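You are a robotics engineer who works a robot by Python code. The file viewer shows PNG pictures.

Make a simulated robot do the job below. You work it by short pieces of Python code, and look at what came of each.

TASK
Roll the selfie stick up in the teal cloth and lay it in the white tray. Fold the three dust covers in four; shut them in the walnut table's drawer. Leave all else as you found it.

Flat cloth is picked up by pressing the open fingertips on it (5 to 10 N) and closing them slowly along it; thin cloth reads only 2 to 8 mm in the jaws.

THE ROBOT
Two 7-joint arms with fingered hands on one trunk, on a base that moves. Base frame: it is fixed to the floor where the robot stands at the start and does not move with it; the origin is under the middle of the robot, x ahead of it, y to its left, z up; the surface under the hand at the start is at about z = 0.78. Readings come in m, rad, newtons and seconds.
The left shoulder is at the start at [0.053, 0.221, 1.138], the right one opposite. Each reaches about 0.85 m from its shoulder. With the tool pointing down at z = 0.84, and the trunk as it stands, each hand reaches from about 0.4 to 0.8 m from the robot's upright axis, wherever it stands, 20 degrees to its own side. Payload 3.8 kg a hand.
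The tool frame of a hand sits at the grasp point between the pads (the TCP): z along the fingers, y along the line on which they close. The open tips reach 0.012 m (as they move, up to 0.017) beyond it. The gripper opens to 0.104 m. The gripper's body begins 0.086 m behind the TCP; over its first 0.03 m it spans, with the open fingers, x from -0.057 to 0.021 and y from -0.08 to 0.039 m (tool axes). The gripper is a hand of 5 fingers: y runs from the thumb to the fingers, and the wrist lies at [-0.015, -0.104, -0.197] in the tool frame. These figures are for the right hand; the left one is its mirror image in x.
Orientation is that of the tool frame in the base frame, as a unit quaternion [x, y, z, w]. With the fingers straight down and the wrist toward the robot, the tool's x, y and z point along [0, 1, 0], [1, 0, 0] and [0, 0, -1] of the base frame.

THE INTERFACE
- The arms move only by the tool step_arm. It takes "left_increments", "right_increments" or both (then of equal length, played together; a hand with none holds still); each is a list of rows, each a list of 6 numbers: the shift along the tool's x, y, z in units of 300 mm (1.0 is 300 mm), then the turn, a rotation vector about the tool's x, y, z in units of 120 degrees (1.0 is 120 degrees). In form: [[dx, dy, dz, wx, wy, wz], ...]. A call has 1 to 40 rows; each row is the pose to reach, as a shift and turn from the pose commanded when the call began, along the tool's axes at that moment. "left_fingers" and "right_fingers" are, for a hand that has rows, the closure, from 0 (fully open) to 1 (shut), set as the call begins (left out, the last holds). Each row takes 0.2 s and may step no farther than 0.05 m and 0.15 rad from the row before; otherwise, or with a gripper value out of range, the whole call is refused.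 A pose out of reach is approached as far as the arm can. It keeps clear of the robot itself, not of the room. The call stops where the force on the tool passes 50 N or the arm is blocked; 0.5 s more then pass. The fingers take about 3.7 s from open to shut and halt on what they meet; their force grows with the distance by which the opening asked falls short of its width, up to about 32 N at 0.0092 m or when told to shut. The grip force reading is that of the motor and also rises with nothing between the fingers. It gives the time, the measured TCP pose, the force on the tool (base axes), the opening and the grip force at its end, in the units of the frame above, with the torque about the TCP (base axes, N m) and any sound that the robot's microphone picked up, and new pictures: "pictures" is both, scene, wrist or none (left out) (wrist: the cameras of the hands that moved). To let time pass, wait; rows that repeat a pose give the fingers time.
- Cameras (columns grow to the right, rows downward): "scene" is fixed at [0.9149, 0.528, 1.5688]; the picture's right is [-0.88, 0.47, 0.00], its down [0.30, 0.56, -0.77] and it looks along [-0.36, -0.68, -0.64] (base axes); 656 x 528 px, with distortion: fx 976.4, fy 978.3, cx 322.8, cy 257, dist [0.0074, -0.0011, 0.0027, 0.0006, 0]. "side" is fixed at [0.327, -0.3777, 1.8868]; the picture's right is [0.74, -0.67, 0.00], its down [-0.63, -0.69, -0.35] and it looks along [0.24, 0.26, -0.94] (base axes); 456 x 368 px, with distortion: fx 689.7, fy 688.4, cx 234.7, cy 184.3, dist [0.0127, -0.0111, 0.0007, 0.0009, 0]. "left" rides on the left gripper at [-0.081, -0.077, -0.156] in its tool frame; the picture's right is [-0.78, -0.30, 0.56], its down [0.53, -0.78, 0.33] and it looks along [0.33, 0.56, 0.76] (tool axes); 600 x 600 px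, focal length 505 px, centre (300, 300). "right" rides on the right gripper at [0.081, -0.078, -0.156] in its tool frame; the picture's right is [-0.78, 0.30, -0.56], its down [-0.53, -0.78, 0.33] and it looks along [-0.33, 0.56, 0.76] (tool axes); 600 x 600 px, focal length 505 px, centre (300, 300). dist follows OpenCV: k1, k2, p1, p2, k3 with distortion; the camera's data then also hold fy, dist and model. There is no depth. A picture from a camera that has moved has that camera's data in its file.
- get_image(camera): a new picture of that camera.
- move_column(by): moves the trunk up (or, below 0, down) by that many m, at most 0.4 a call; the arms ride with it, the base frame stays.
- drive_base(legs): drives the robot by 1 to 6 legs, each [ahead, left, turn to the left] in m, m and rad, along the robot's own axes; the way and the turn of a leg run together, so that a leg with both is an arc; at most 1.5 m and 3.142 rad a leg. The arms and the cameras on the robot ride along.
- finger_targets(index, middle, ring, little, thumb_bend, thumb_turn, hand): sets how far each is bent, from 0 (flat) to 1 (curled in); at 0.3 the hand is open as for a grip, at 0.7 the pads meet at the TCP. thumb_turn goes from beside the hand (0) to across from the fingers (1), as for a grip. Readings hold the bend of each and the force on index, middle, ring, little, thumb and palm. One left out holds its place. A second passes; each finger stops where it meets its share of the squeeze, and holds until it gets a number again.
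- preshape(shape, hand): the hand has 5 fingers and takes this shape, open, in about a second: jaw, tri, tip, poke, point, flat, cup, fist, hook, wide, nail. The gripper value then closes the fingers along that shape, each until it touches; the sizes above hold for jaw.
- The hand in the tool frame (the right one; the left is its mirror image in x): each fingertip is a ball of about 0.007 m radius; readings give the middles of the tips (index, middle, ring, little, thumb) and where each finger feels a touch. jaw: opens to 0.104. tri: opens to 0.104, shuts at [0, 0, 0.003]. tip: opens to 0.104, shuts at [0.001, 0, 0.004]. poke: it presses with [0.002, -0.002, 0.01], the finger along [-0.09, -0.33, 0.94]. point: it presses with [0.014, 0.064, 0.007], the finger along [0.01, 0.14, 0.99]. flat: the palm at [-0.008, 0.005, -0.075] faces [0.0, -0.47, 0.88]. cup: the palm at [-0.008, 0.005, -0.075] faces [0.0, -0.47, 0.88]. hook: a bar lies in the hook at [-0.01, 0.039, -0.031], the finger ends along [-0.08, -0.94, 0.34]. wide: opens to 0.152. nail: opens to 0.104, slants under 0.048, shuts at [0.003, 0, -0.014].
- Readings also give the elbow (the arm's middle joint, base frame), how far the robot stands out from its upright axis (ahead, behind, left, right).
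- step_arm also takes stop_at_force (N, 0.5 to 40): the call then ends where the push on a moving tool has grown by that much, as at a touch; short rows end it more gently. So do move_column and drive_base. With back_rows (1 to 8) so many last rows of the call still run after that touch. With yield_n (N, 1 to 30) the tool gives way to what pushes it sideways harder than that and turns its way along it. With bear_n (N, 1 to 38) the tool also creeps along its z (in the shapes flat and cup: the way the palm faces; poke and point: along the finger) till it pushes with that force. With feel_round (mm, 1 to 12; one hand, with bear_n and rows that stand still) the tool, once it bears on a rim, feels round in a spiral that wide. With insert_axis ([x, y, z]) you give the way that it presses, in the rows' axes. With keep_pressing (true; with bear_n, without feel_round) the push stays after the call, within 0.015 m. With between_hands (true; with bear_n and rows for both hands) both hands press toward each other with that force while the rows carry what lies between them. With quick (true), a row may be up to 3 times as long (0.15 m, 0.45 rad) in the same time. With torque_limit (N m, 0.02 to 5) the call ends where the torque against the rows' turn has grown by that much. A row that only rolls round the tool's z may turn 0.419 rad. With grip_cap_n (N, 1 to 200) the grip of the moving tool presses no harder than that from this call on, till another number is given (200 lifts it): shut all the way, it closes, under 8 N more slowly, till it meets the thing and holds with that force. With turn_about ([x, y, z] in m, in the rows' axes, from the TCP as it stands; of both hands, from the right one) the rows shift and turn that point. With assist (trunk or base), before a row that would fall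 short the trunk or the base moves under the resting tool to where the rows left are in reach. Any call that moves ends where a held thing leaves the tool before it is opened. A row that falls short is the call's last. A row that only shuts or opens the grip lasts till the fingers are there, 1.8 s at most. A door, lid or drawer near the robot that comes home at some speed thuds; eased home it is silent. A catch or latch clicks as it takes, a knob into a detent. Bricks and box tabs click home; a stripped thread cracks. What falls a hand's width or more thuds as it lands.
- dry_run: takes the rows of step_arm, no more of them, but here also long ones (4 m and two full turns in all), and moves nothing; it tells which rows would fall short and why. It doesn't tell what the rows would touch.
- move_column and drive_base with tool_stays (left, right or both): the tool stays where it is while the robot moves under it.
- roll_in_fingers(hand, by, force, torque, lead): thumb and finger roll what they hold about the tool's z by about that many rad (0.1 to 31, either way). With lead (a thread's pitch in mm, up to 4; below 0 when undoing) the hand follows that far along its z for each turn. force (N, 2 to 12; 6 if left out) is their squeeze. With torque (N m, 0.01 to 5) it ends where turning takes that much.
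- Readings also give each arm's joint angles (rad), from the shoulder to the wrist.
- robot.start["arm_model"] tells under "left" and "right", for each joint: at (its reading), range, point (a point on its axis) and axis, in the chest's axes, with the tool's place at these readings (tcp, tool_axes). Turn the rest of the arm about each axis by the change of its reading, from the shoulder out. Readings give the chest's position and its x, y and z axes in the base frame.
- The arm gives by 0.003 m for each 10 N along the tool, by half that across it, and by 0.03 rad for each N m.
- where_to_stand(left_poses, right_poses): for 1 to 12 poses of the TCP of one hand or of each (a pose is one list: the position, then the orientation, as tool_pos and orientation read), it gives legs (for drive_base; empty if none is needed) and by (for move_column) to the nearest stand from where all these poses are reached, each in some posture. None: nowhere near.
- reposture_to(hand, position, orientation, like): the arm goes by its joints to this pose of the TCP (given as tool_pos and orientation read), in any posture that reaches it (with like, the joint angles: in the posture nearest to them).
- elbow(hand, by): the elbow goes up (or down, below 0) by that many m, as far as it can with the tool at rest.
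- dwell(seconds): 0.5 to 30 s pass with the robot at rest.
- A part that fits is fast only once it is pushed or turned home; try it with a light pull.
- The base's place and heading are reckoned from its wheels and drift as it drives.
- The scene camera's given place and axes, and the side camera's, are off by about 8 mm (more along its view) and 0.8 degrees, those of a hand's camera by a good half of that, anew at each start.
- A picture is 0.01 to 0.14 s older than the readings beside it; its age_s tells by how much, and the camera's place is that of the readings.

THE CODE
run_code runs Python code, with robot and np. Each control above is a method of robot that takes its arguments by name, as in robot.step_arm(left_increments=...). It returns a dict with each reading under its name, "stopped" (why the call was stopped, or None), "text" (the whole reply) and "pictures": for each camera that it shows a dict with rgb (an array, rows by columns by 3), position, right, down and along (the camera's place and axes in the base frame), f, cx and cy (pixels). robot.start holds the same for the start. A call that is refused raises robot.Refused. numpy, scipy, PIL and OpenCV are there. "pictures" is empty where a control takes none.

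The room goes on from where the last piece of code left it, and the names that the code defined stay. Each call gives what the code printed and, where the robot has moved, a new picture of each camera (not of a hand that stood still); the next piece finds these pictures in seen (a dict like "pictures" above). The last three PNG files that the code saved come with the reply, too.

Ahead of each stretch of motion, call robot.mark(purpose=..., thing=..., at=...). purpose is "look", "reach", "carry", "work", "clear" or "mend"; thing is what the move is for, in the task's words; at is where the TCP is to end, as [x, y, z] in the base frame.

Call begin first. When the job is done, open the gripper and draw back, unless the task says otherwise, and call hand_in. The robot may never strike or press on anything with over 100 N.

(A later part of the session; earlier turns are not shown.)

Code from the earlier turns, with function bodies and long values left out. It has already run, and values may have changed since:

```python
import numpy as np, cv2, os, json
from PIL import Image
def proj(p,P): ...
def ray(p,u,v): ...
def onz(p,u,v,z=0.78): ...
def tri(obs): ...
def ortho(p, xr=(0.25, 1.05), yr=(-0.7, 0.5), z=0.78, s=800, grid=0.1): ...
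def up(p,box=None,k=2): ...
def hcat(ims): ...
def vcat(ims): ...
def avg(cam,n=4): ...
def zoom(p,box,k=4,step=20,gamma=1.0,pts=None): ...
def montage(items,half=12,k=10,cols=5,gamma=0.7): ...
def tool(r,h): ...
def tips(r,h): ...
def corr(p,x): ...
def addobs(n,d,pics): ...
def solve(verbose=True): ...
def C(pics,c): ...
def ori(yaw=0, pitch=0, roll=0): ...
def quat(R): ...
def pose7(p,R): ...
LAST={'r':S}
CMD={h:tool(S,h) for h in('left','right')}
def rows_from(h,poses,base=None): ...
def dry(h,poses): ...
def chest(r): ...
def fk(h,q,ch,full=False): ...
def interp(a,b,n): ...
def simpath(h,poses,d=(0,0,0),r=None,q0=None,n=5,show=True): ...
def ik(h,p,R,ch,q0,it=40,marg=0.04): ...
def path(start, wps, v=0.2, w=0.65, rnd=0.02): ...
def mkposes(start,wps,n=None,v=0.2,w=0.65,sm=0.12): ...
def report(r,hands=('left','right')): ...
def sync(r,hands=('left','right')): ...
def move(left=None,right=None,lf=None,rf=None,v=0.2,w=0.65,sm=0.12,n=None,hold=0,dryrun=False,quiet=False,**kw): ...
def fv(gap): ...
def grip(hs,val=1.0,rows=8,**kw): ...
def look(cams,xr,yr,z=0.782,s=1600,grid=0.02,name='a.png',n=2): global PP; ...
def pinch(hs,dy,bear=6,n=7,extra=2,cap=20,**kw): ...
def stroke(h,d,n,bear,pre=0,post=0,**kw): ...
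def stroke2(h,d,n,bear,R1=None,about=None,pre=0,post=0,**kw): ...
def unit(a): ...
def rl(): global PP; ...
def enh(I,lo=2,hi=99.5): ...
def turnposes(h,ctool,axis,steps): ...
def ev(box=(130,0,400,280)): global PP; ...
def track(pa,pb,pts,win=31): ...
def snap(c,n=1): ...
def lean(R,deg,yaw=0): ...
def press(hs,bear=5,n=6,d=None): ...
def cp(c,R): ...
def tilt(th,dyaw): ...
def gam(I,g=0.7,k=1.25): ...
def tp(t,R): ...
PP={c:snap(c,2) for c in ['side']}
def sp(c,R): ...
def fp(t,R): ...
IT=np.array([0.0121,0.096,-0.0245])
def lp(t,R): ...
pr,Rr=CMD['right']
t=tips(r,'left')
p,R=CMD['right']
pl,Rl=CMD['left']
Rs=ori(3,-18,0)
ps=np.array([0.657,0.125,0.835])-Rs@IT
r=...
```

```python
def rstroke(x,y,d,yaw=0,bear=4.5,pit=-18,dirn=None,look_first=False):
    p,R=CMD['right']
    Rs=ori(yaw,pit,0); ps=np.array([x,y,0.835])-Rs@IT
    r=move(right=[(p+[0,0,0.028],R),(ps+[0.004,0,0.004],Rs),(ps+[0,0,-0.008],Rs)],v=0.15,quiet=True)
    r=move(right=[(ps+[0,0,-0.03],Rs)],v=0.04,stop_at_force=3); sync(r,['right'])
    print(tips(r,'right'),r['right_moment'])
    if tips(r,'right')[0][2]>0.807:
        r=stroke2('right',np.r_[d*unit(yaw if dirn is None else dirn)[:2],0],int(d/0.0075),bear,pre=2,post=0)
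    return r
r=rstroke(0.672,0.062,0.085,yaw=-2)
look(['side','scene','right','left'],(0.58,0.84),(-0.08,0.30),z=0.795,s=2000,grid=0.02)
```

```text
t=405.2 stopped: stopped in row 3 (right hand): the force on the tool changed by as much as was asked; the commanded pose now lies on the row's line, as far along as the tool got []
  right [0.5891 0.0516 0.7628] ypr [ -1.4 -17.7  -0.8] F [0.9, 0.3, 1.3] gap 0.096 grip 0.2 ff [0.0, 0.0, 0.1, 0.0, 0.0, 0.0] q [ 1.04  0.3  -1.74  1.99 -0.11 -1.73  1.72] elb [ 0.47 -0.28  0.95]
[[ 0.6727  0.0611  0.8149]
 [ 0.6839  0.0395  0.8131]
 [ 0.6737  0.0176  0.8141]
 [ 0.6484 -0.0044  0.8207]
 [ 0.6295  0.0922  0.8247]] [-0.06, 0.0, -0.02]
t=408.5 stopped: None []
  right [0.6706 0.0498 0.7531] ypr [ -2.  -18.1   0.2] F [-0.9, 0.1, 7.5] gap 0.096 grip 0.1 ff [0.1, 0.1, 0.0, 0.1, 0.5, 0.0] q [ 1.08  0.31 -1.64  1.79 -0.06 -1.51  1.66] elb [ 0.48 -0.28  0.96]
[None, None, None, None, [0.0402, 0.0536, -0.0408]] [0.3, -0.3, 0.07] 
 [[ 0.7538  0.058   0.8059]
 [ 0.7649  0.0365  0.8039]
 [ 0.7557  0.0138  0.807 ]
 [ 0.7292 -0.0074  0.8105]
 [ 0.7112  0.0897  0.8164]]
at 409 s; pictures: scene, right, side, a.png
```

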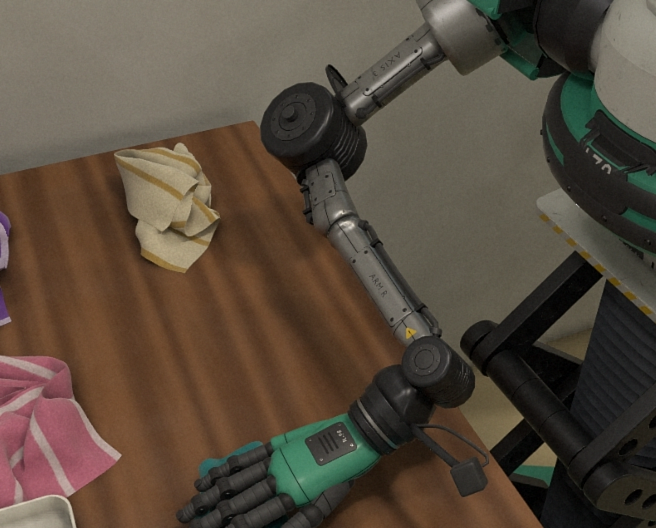

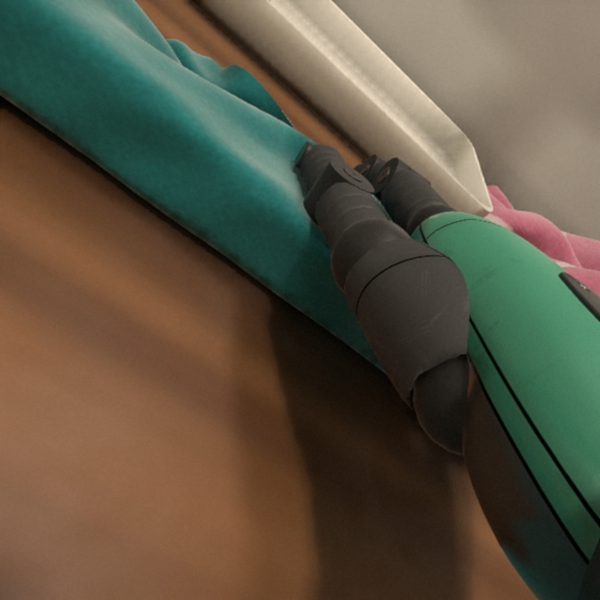

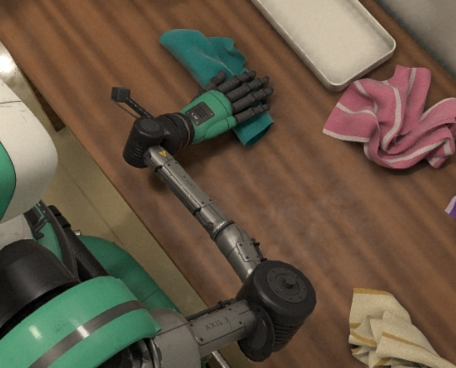

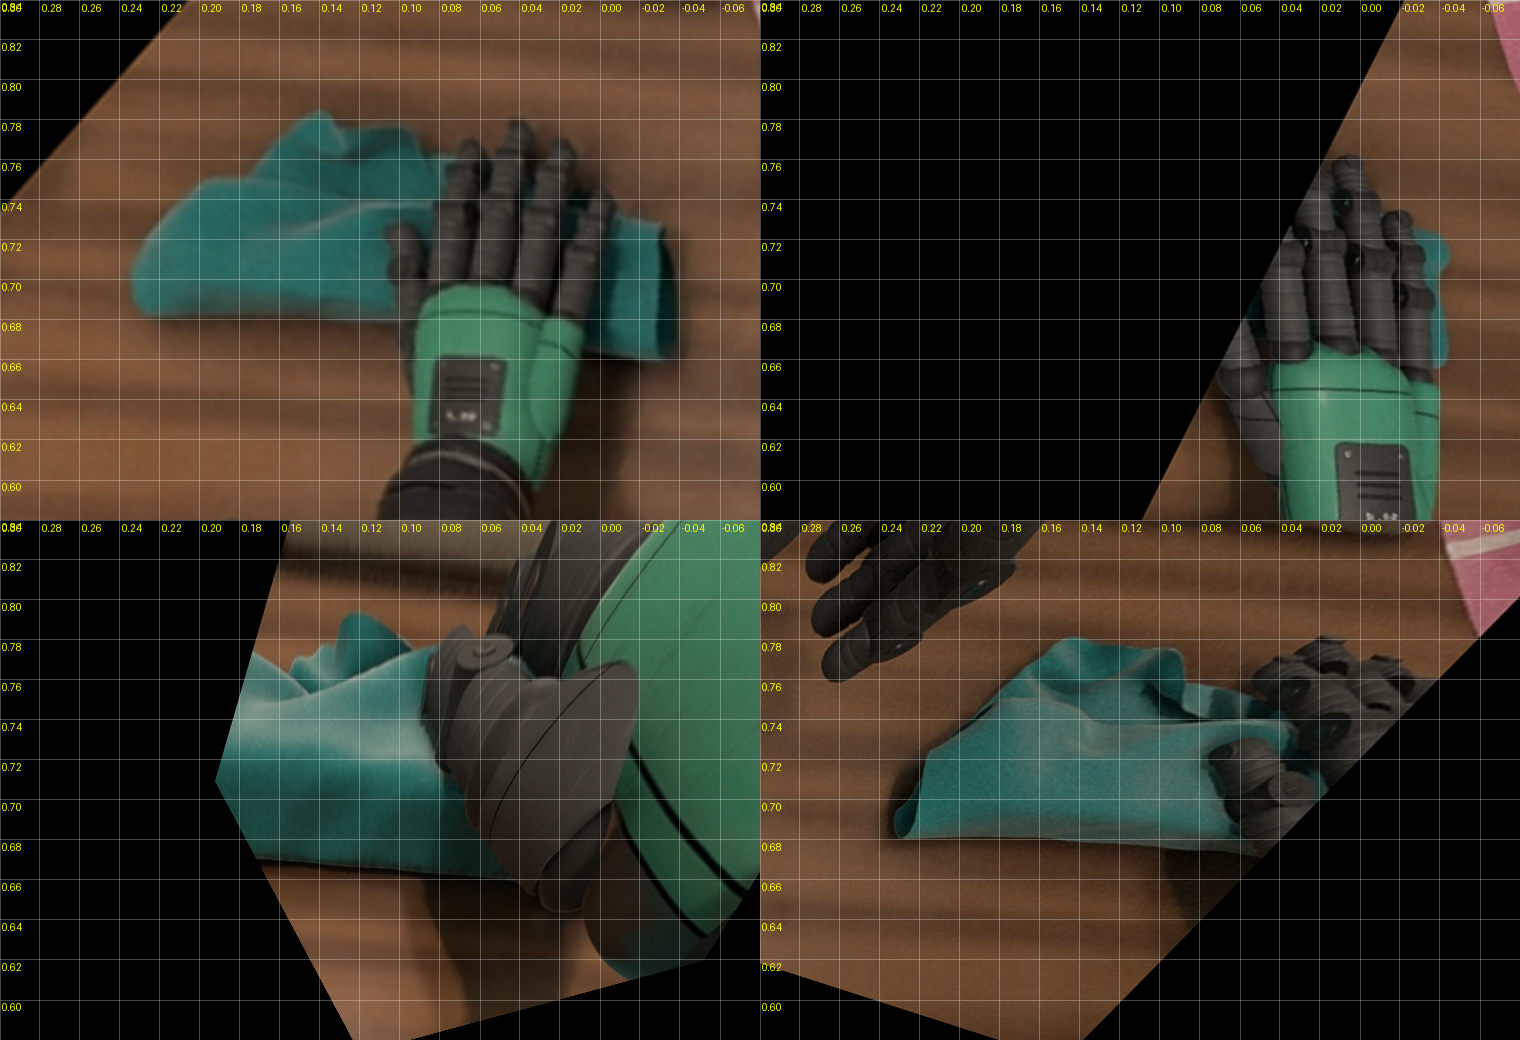

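```python
r=rstroke(0.712,0.075,0.09,yaw=-3)
look(['side','scene','right','left'],(0.62,0.88),(-0.08,0.30),z=0.795,s=2000,grid=0.02)
```

```text
t=411.7 stopped: stopped in row 4 (right hand): the force on the tool changed by as much as was asked; the commanded pose now lies on the row's line, as far along as the tool got []
  right [0.6282 0.0668 0.7595] ypr [ -2.8 -17.8  -0.5] F [1.4, 0.0, 2.6] gap 0.0 grip 0.0 ff [0.1, 0.0, 0.0, 0.0, 0.0, 0.1] q [ 1.04  0.25 -1.67  1.85 -0.09 -1.65  1.69] elb [ 0.47 -0.27  0.95]
[[0.7129 0.0739 0.8137]
 [0.7225 0.0516 0.8111]
 [0.713  0.0299 0.8134]
 [0.6862 0.0093 0.8172]
 [0.6701 0.1051 0.8206]] [0.02, -0.12, -0.02]
t=415.3 stopped: None []
  right [0.7158 0.062  0.7526] ypr [ -2.8 -17.7  -0.2] F [-0.5, -0.1, 7.0] gap 0.0 grip 0.1 ff [0.0, 0.1, 0.0, 0.0, 0.3, 0.0] q [ 1.08  0.23 -1.57  1.61 -0.02 -1.42  1.6 ] elb [ 0.48 -0.26  0.96]
None [0.23, -0.11, 0.03] 
 [[0.798  0.0682 0.7983]
 [0.8108 0.0461 0.8026]
 [0.8006 0.0248 0.8063]
 [0.7749 0.0043 0.8106]
 [0.7571 0.1006 0.8128]]
at 416 s; pictures: scene, right, side, a.png
```

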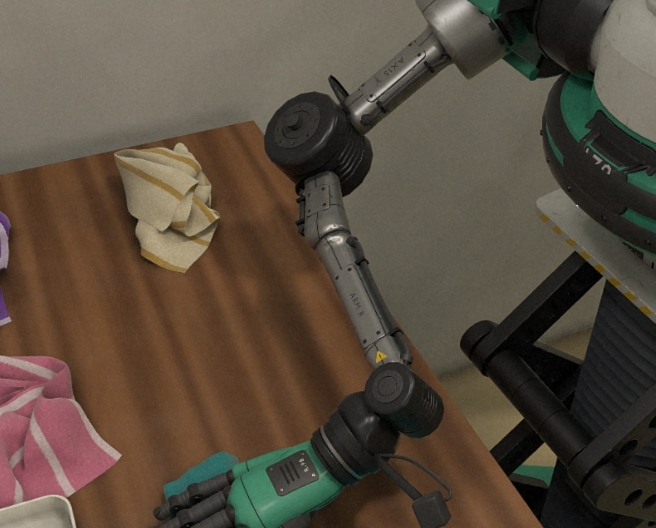

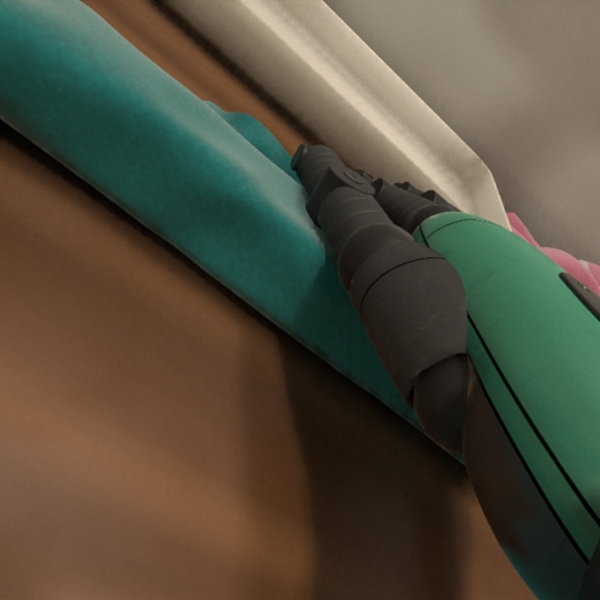

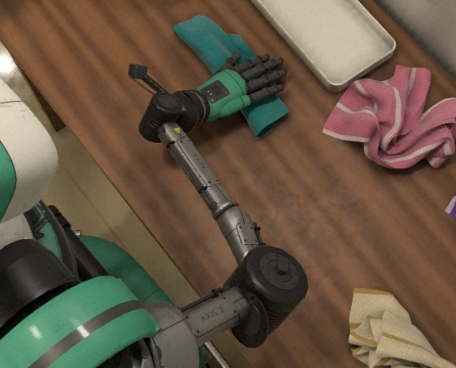

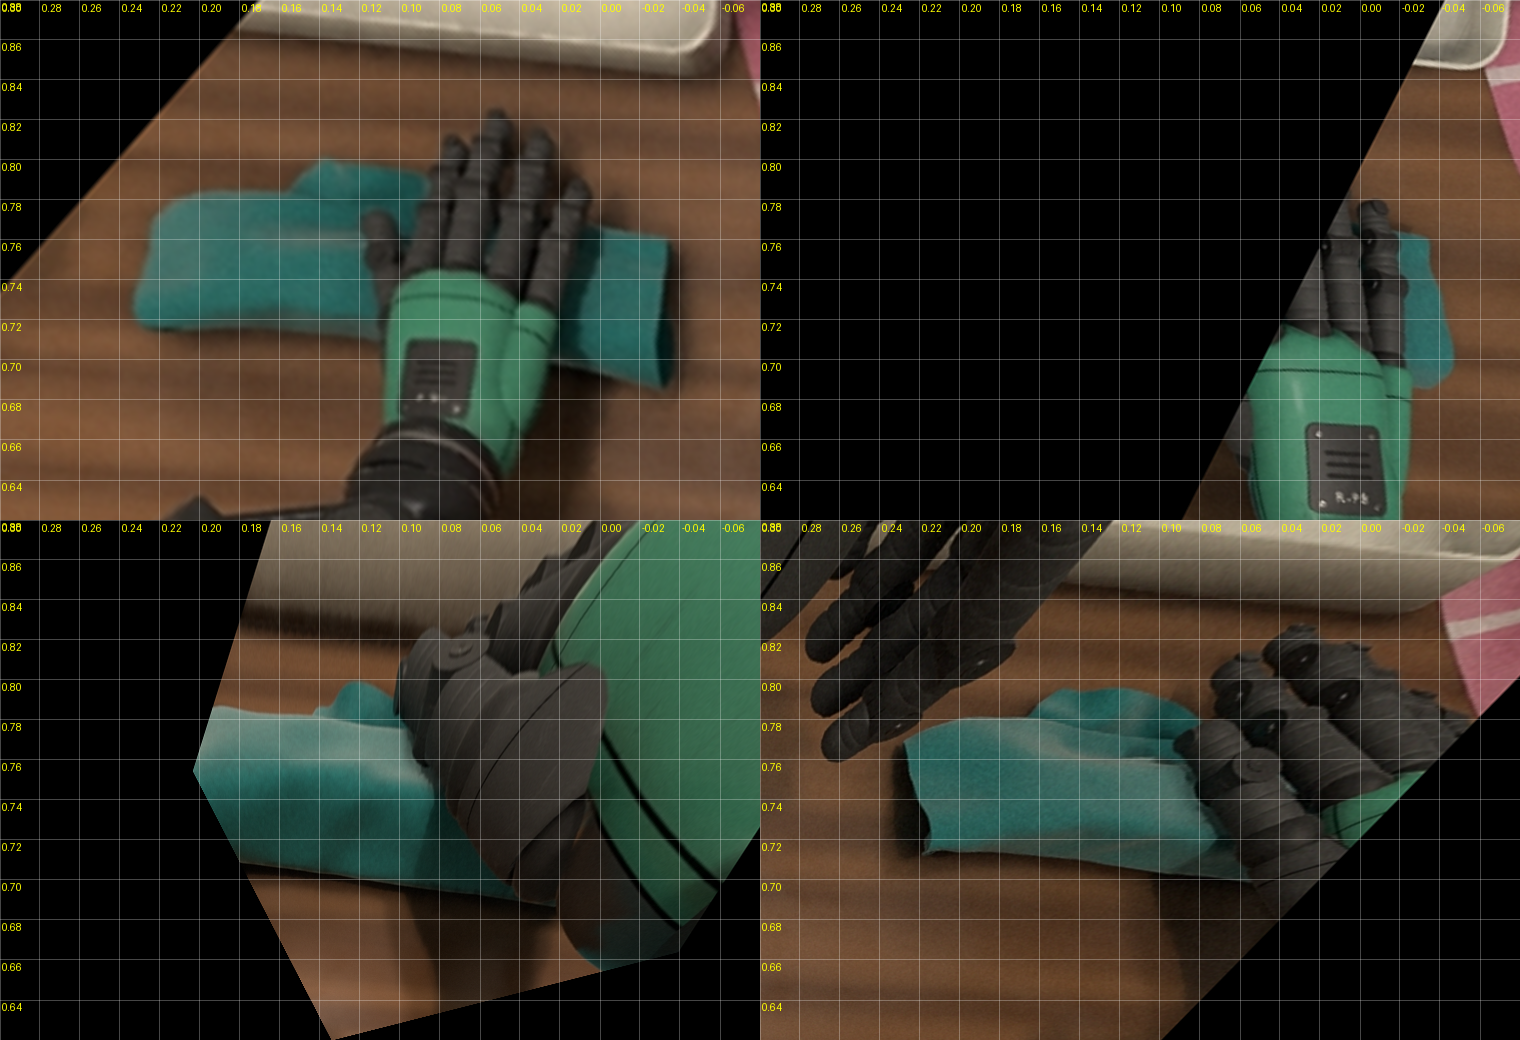

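```python
p,R=CMD['right']
r=move(right=[(p+[0,0,0.03],R),(np.array([0.668,0.05,0.80]),ori(0,-15,0))],v=0.15)
look(['side','scene','right','left'],(0.62,0.88),(-0.08,0.30),z=0.795,s=2000,grid=0.02)
hcat([gam(Image.fromarray(PP['left']['rgb']).crop((200,20,440,260)).resize((800,800),Image.BICUBIC)),gam(Image.fromarray(PP['side']['rgb']).crop((160,0,310,150)).resize((800,800),Image.BICUBIC))]).save('b.png')
```

```text
t=417.1 stopped: None []
  right [0.6682 0.0497 0.7972] ypr [  0.2 -14.4  -0.6] F [0.4, -0.2, 0.2] gap 0.0 grip 0.1 ff [0.0, 0.1, 0.1, 0.0, 0.0, 0.0] q [ 1.1   0.34 -1.54  1.89  0.07 -1.56  1.53] elb [ 0.48 -0.29  0.97]
at 417 s; pictures: scene, right, side, a.png, b.png
```

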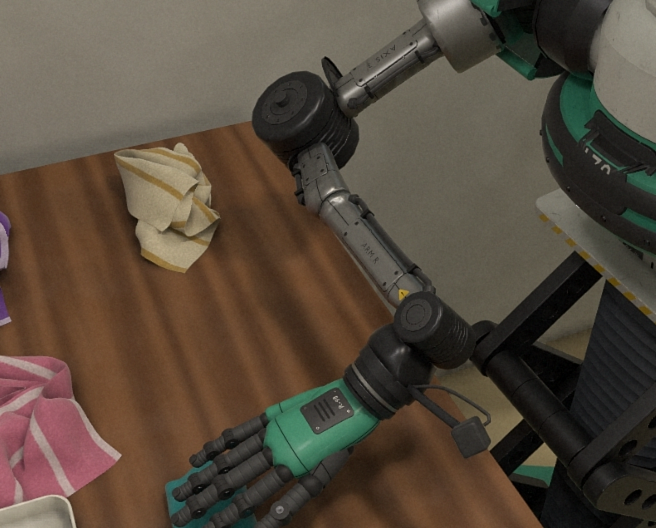

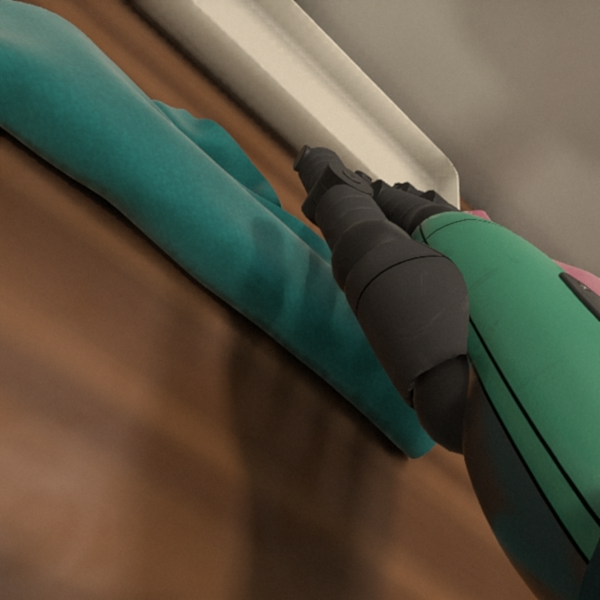

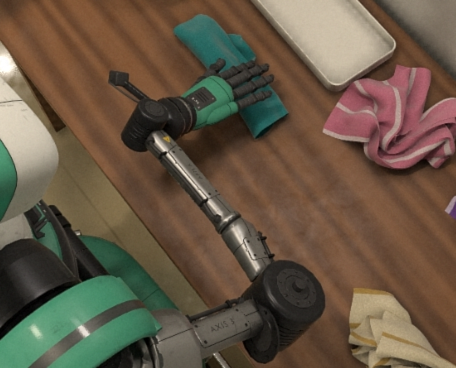

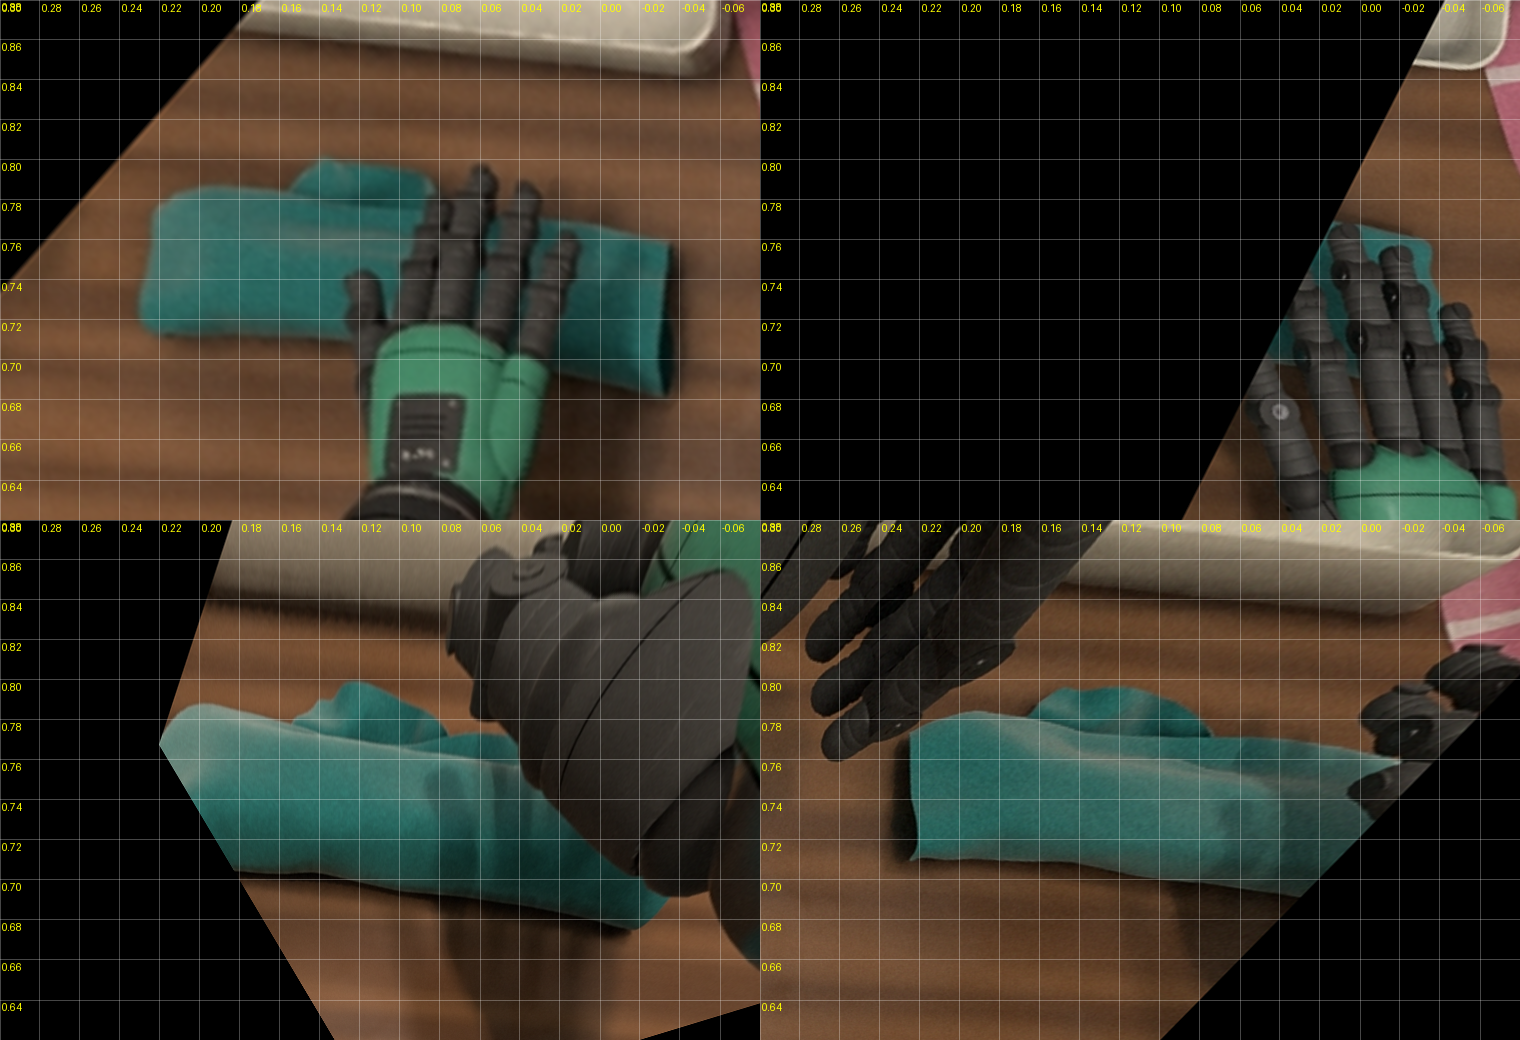

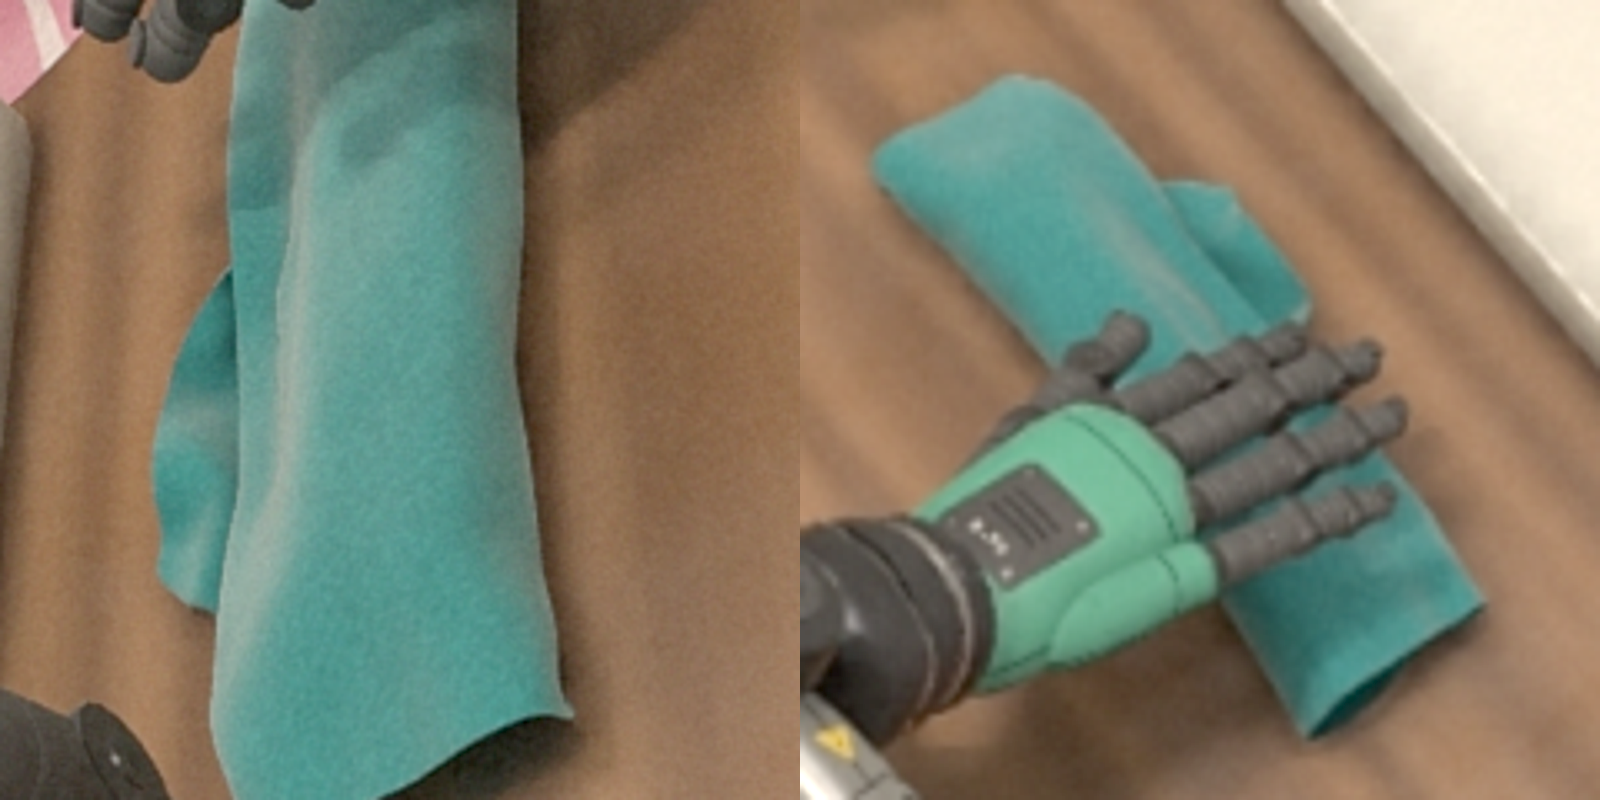

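```python
p,R=CMD['right']
Rs=ori(-3,-21,0)
robot.mark(purpose='mend',thing='teal cloth roll: unroll to the first half turn',at=[0.60,0.085,0.755])
r=move(right=[(np.array([0.715,0.078,0.785]),Rs),(np.array([0.724,0.08,0.77]),Rs)],v=0.12,quiet=True)
r=move(right=[(np.array([0.724,0.08,0.745]),Rs)],v=0.04,stop_at_force=2.5); sync(r,['right'])
print(tips(r,'right'),r['right_moment'],r.get('right_touch'))
r=stroke2('right',np.r_[-0.11*unit(-3)[:2],0],14,4,pre=2,post=0)
look(['side','scene','right','left'],(0.58,0.84),(-0.08,0.30),z=0.79,s=2000,grid=0.02)
hcat([gam(Image.fromarray(PP['left']['rgb']).crop((230,0,490,260)).resize((800,800),Image.BICUBIC)),gam(Image.fromarray(PP['scene']['rgb']).crop((140,368,380,528)).resize((1200,800),Image.BICUBIC))]).save('b.png')
```

```text
t=420.0 stopped: stopped in row 4 (right hand): the force on the tool changed by as much as was asked; the commanded pose now lies on the row's line, as far along as the tool got []
  right [0.7249 0.0792 0.7519] ypr [ -3.1 -20.5  -0.5] F [0.2, 0.0, 1.0] gap 0.0 grip 0.1 ff [0.0, 0.0, 0.0, 0.0, 0.0, 0.0] q [ 1.08  0.16 -1.58  1.53 -0.08 -1.42  1.62] elb [ 0.48 -0.24  0.96]
[[0.8055 0.0857 0.8041]
 [0.8173 0.0631 0.8064]
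 [0.8068 0.0419 0.8098]
 [0.7796 0.0207 0.8122]
 [0.7642 0.1184 0.8154]] [0.02, 0.04, 0.0] None
t=423.7 stopped: None []
  right [0.6144 0.0846 0.7531] ypr [ -3.1 -20.6  -0.6] F [1.4, 0.2, 1.7] gap 0.096 grip 0.1 ff [0.2, 0.1, 0.1, 0.0, 0.0, 0.1] q [ 0.94  0.19 -1.66  1.8  -0.22 -1.68  1.66] elb [ 0.46 -0.25  0.93]
None [-0.04, 0.07, -0.02] 
 [[0.6966 0.0921 0.8103]
 [0.7067 0.0686 0.8078]
 [0.6951 0.0471 0.8117]
 [0.6698 0.0267 0.8143]
 [0.6522 0.1243 0.8159]]
at 424 s; pictures: scene, right, side, a.png, b.png
```

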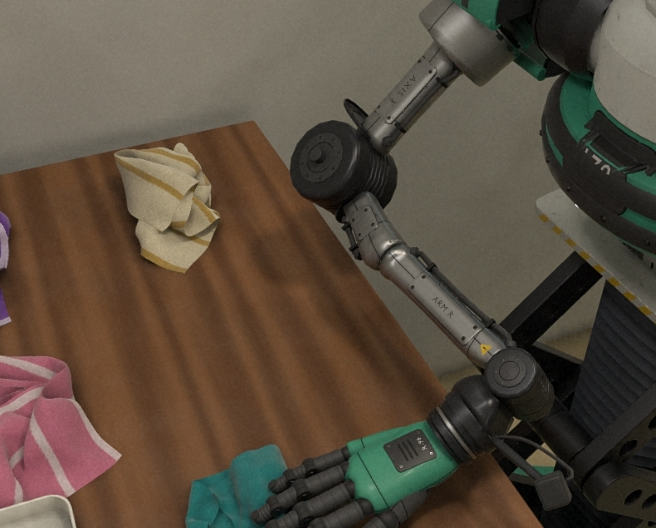

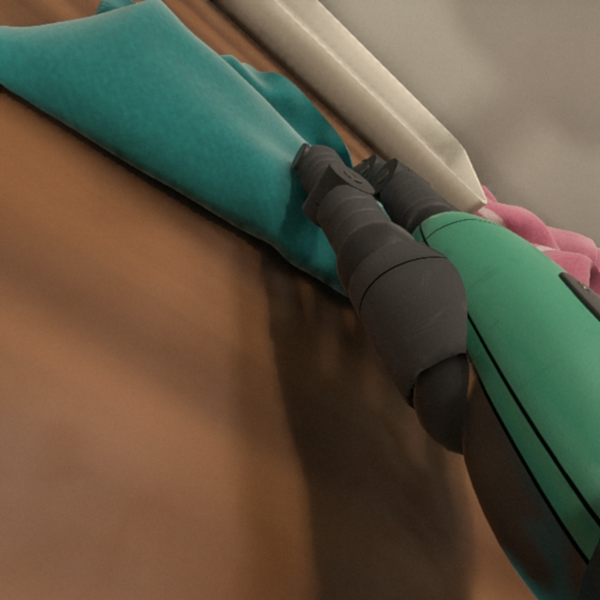

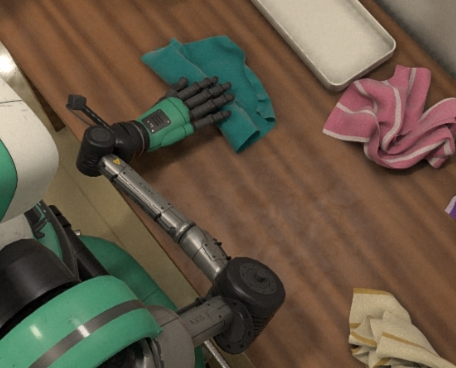

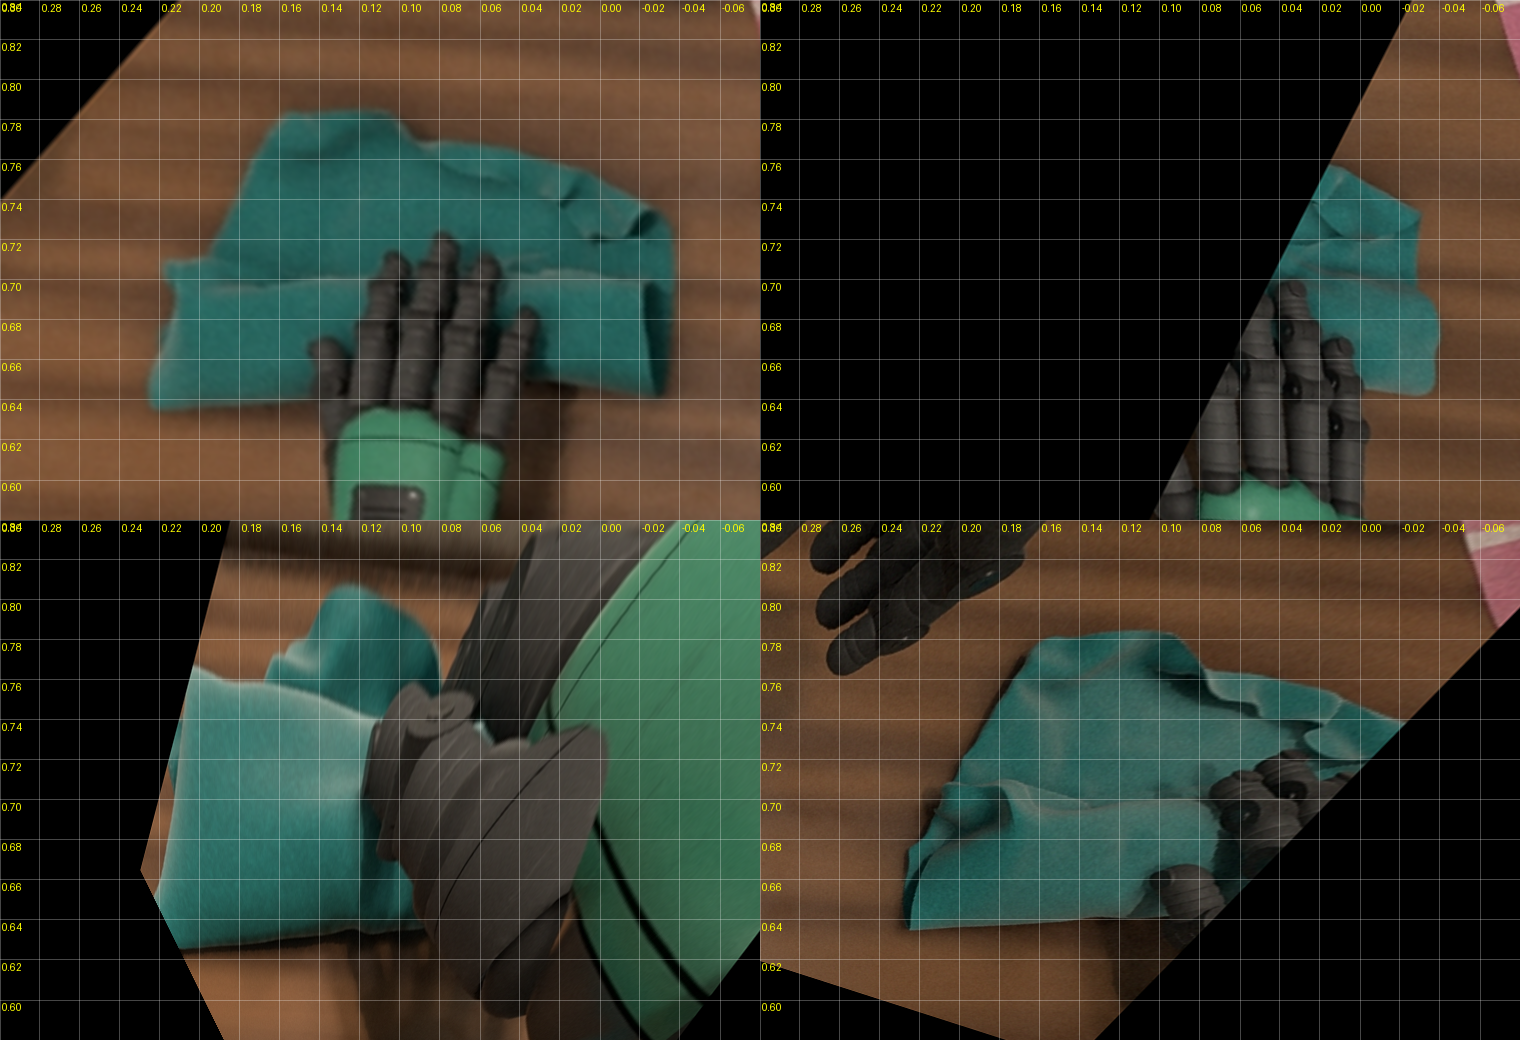

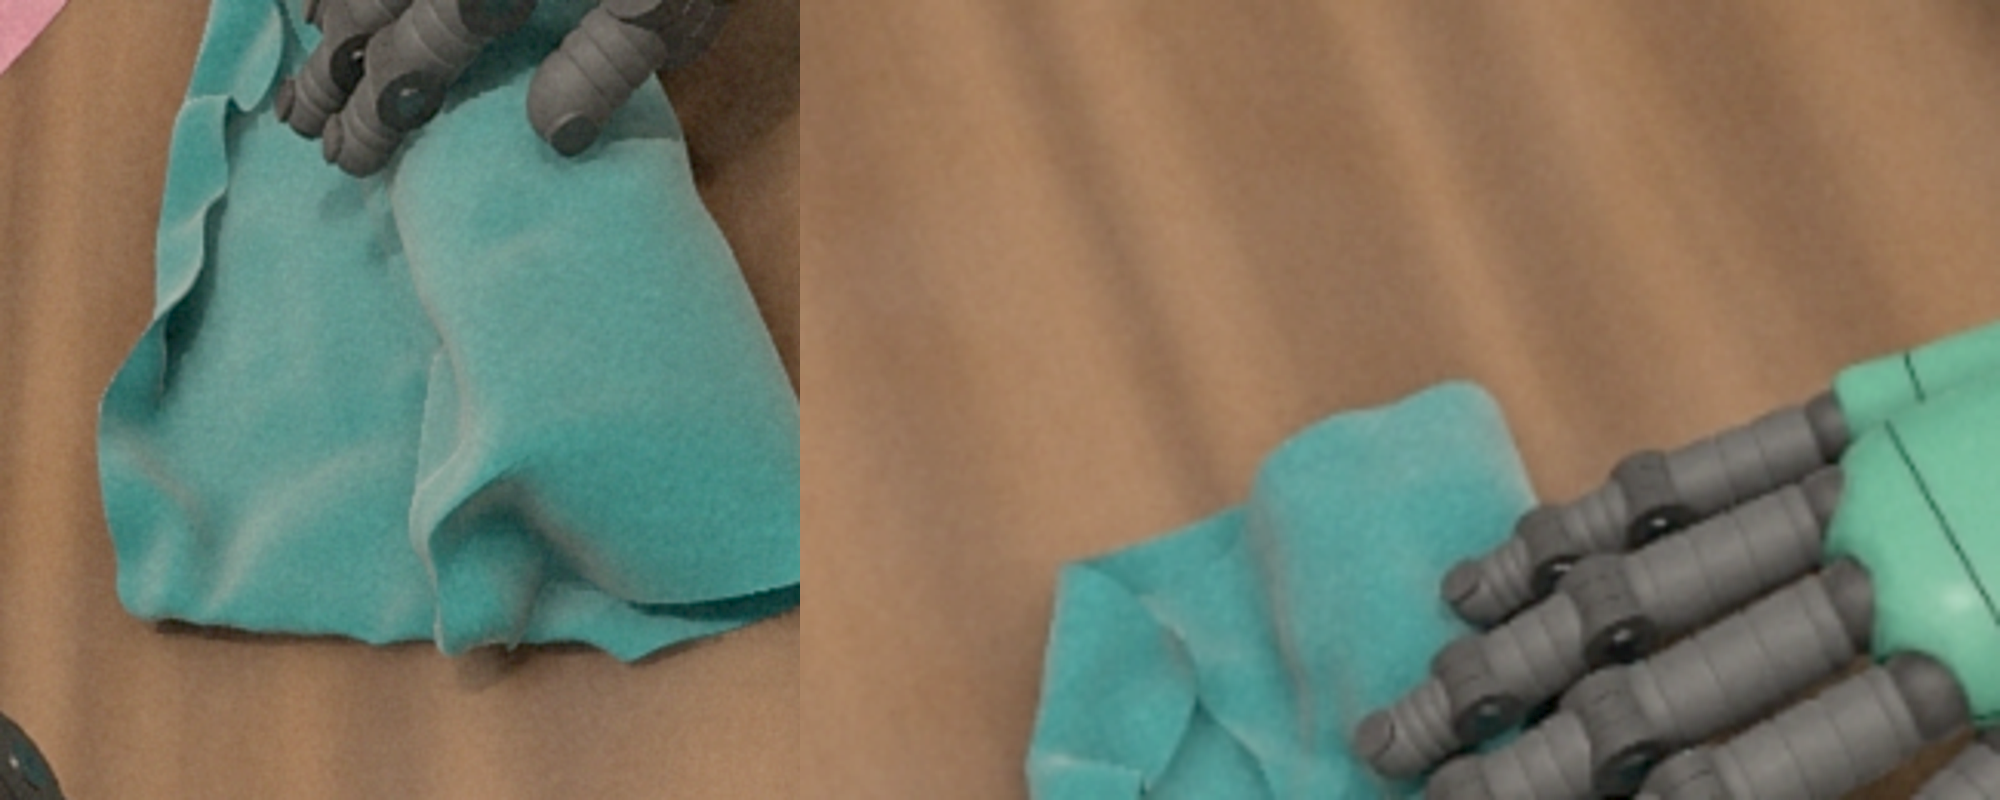

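```python
p,R=CMD['right']
RR=ori(82,0,0); RL=ori(-82,0,0)
robot.mark(purpose='work',thing='selfie stick: nudge it into the fold of the teal cloth',at=[0.662,0.085,0.80])
r=move(right=[(p+[0,0,0.035],R),(np.array([0.68,0.08,0.85]),ori(30,-3,0))],v=0.18,quiet=True)
r=robot.preshape(shape='tip',hand='right'); print(r['stopped'])
r=robot.preshape(shape='tip',hand='left'); LAST['r']=r; print(r['stopped'])
way=[(np.array([0.718,0.088,0.835]),RR),(np.array([0.718,0.088,0.802]),RR)]
print(dry('right',way+[(np.array([0.66,0.088,0.802]),RR)]).split('fingertips')[0])
r=move(right=way,left=[(np.array([0.76,0.30,0.85]),RL)],rf=fv(0.038),lf=fv(0.038),v=0.1); print(tips(r,'right'))
if r['stopped'] is None:
    r=move(right=[(np.array([0.660,0.088,0.802]),RR)],v=0.04,sm=0.05); print(tips(r,'right'))
look(['side','scene','right','left'],(0.58,0.84),(-0.08,0.30),z=0.79,s=2000,grid=0.02)
```

```text
None
None
every row is in reach
right 
t=431.0 stopped: None []
  left [0.7605 0.3001 0.852 ] ypr [-81.9  -0.1   0.1] F [0.2, -0.3, 0.4] gap 0.038 grip 0.0 ff [0.0, 0.1, 0.0, 0.1, 0.0, 0.1] q [ 1.03  0.8  -0.64  1.18  1.61 -1.54 -1.28] elb [0.43 0.42 1.02]
  right [0.7181 0.0886 0.8019] ypr [82.1  0.   0. ] F [0.2, 0.2, 0.1] gap 0.0386 grip 0.0 ff [0.0, 0.1, 0.0, 0.1, 0.0, 0.1] q [ 1.28  0.27 -1.34  1.3   1.46 -0.98 -0.56] elb [ 0.51 -0.27  1.02]
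[[0.722  0.1143 0.7979]
 [0.7267 0.0839 0.8487]
 [0.742  0.0785 0.8576]
 [0.7521 0.0753 0.8642]
 [0.7145 0.062  0.7994]]
t=433.1 stopped: None []
  right [0.6603 0.088  0.8019] ypr [82.1 -0.  -0.1] F [0.9, -0.2, 0.0] gap 0.0386 grip 0.1 ff [0.0, 0.0, 0.0, 0.1, 0.0, 0.0] q [ 1.25  0.39 -1.4   1.57  1.35 -0.94 -0.35] elb [ 0.5  -0.31  1.02]
[[0.6642 0.1137 0.7979]
 [0.6688 0.0833 0.8487]
 [0.6841 0.0779 0.8576]
 [0.6942 0.0747 0.8643]
 [0.6567 0.0614 0.7994]]
at 433 s; pictures: scene, right, left, side, a.png
```

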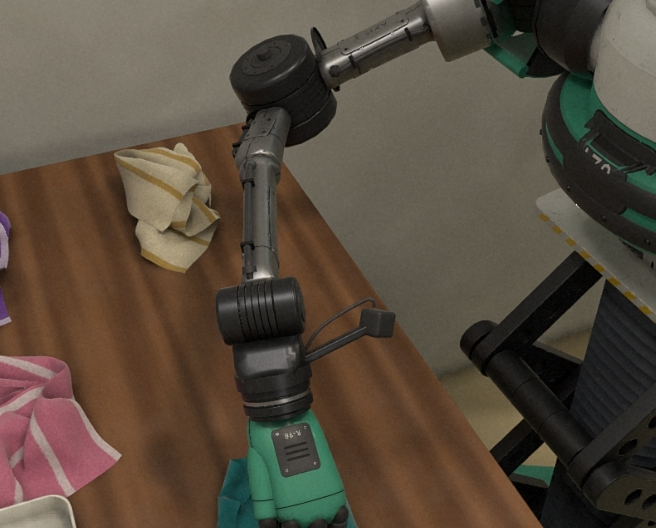

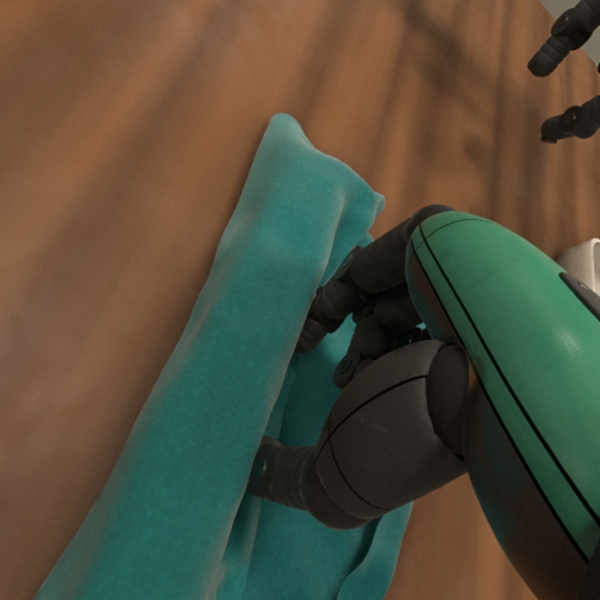

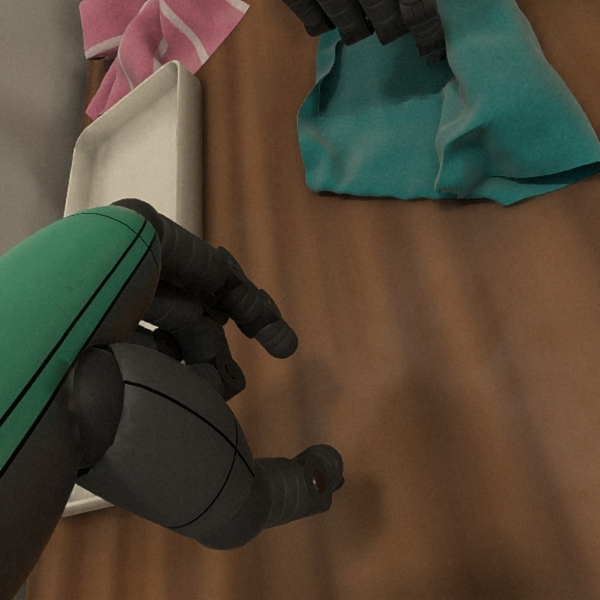

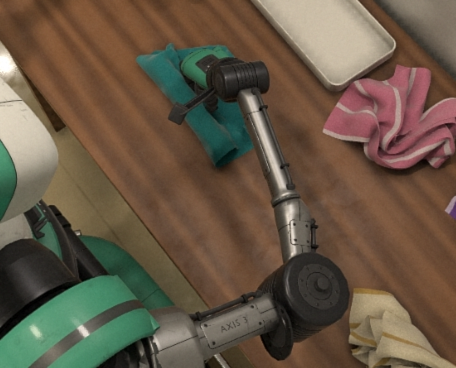

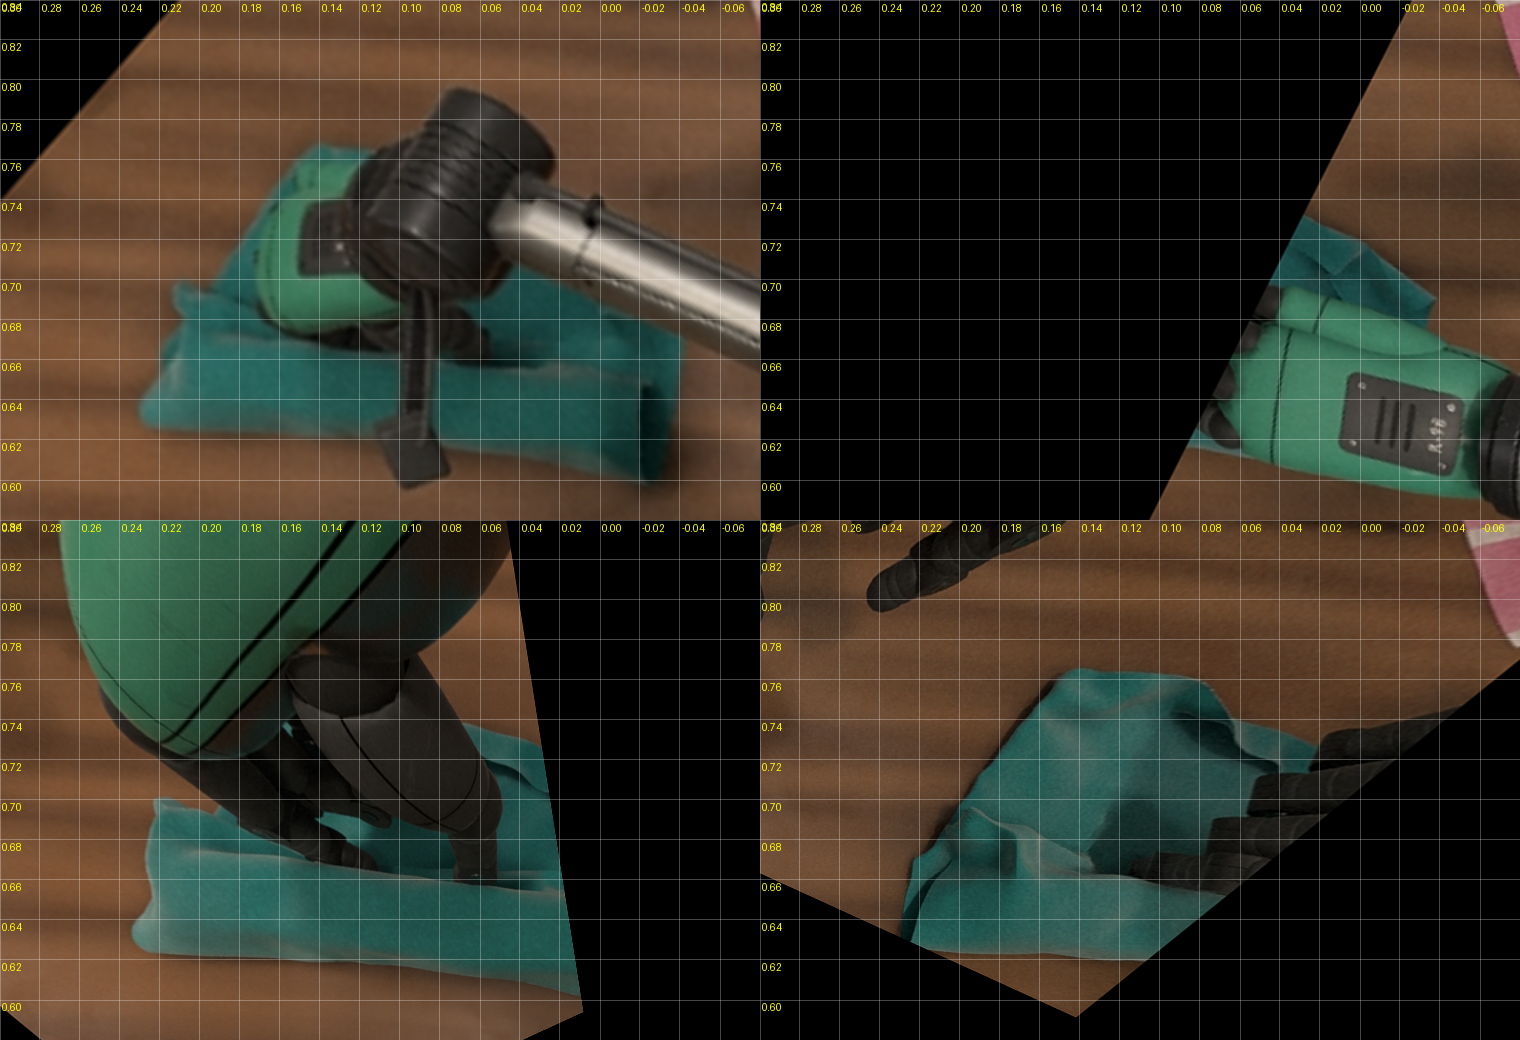

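```python
p,R=CMD['right']
RR=ori(72,0,0); RL=ori(-92,0,0)
robot.mark(purpose='reach',thing='teal cloth, far edge',at=[0.70,-0.005,0.795])
wr=[(p+[0.012,0,0.022],R),(np.array([0.70,-0.008,0.83]),RR)]
wl=[(np.array([0.752,0.20,0.845]),RL),(np.array([0.748,0.14,0.825]),RL)]
print(dry('left',wl+[(np.array([0.748,0.14,0.79]),RL)]).split('fingertips')[0])
r=move(right=wr,left=wl,v=0.1); print(tips(r,'right')[[0,4]],tips(r,'left')[[0,4]])
look(['side','scene','right','left'],(0.58,0.84),(-0.08,0.30),z=0.787,s=2000,grid=0.02)
```

```text
every row is in reach
left 
t=435.8 stopped: None []
  left [0.7481 0.1393 0.8271] ypr [-92.1  -0.2   0.5] F [0.4, -0.3, 0.4] gap 0.038 grip 0.1 ff [0.0, 0.0, 0.0, 0.0, 0.0, 0.1] q [ 1.02  0.58 -0.77  1.31  1.51 -1.45 -1.15] elb [0.46 0.36 0.99]
  right [ 0.7006 -0.0078  0.8301] ypr [72.2  0.1 -0. ] F [0.5, 0.2, -0.4] gap 0.0386 grip 0.1 ff [0.0, 0.1, 0.0, 0.0, 0.1, 0.1] q [ 1.27  0.63 -1.32  1.67  1.41 -0.96 -0.33] elb [ 0.48 -0.37  1.03]
[[ 0.7088  0.0169  0.826 ]
 [ 0.6925 -0.0333  0.8277]] [[0.7476 0.1132 0.8235]
 [0.7493 0.1666 0.824 ]]
at 436 s; pictures: scene, right, left, side, a.png
```

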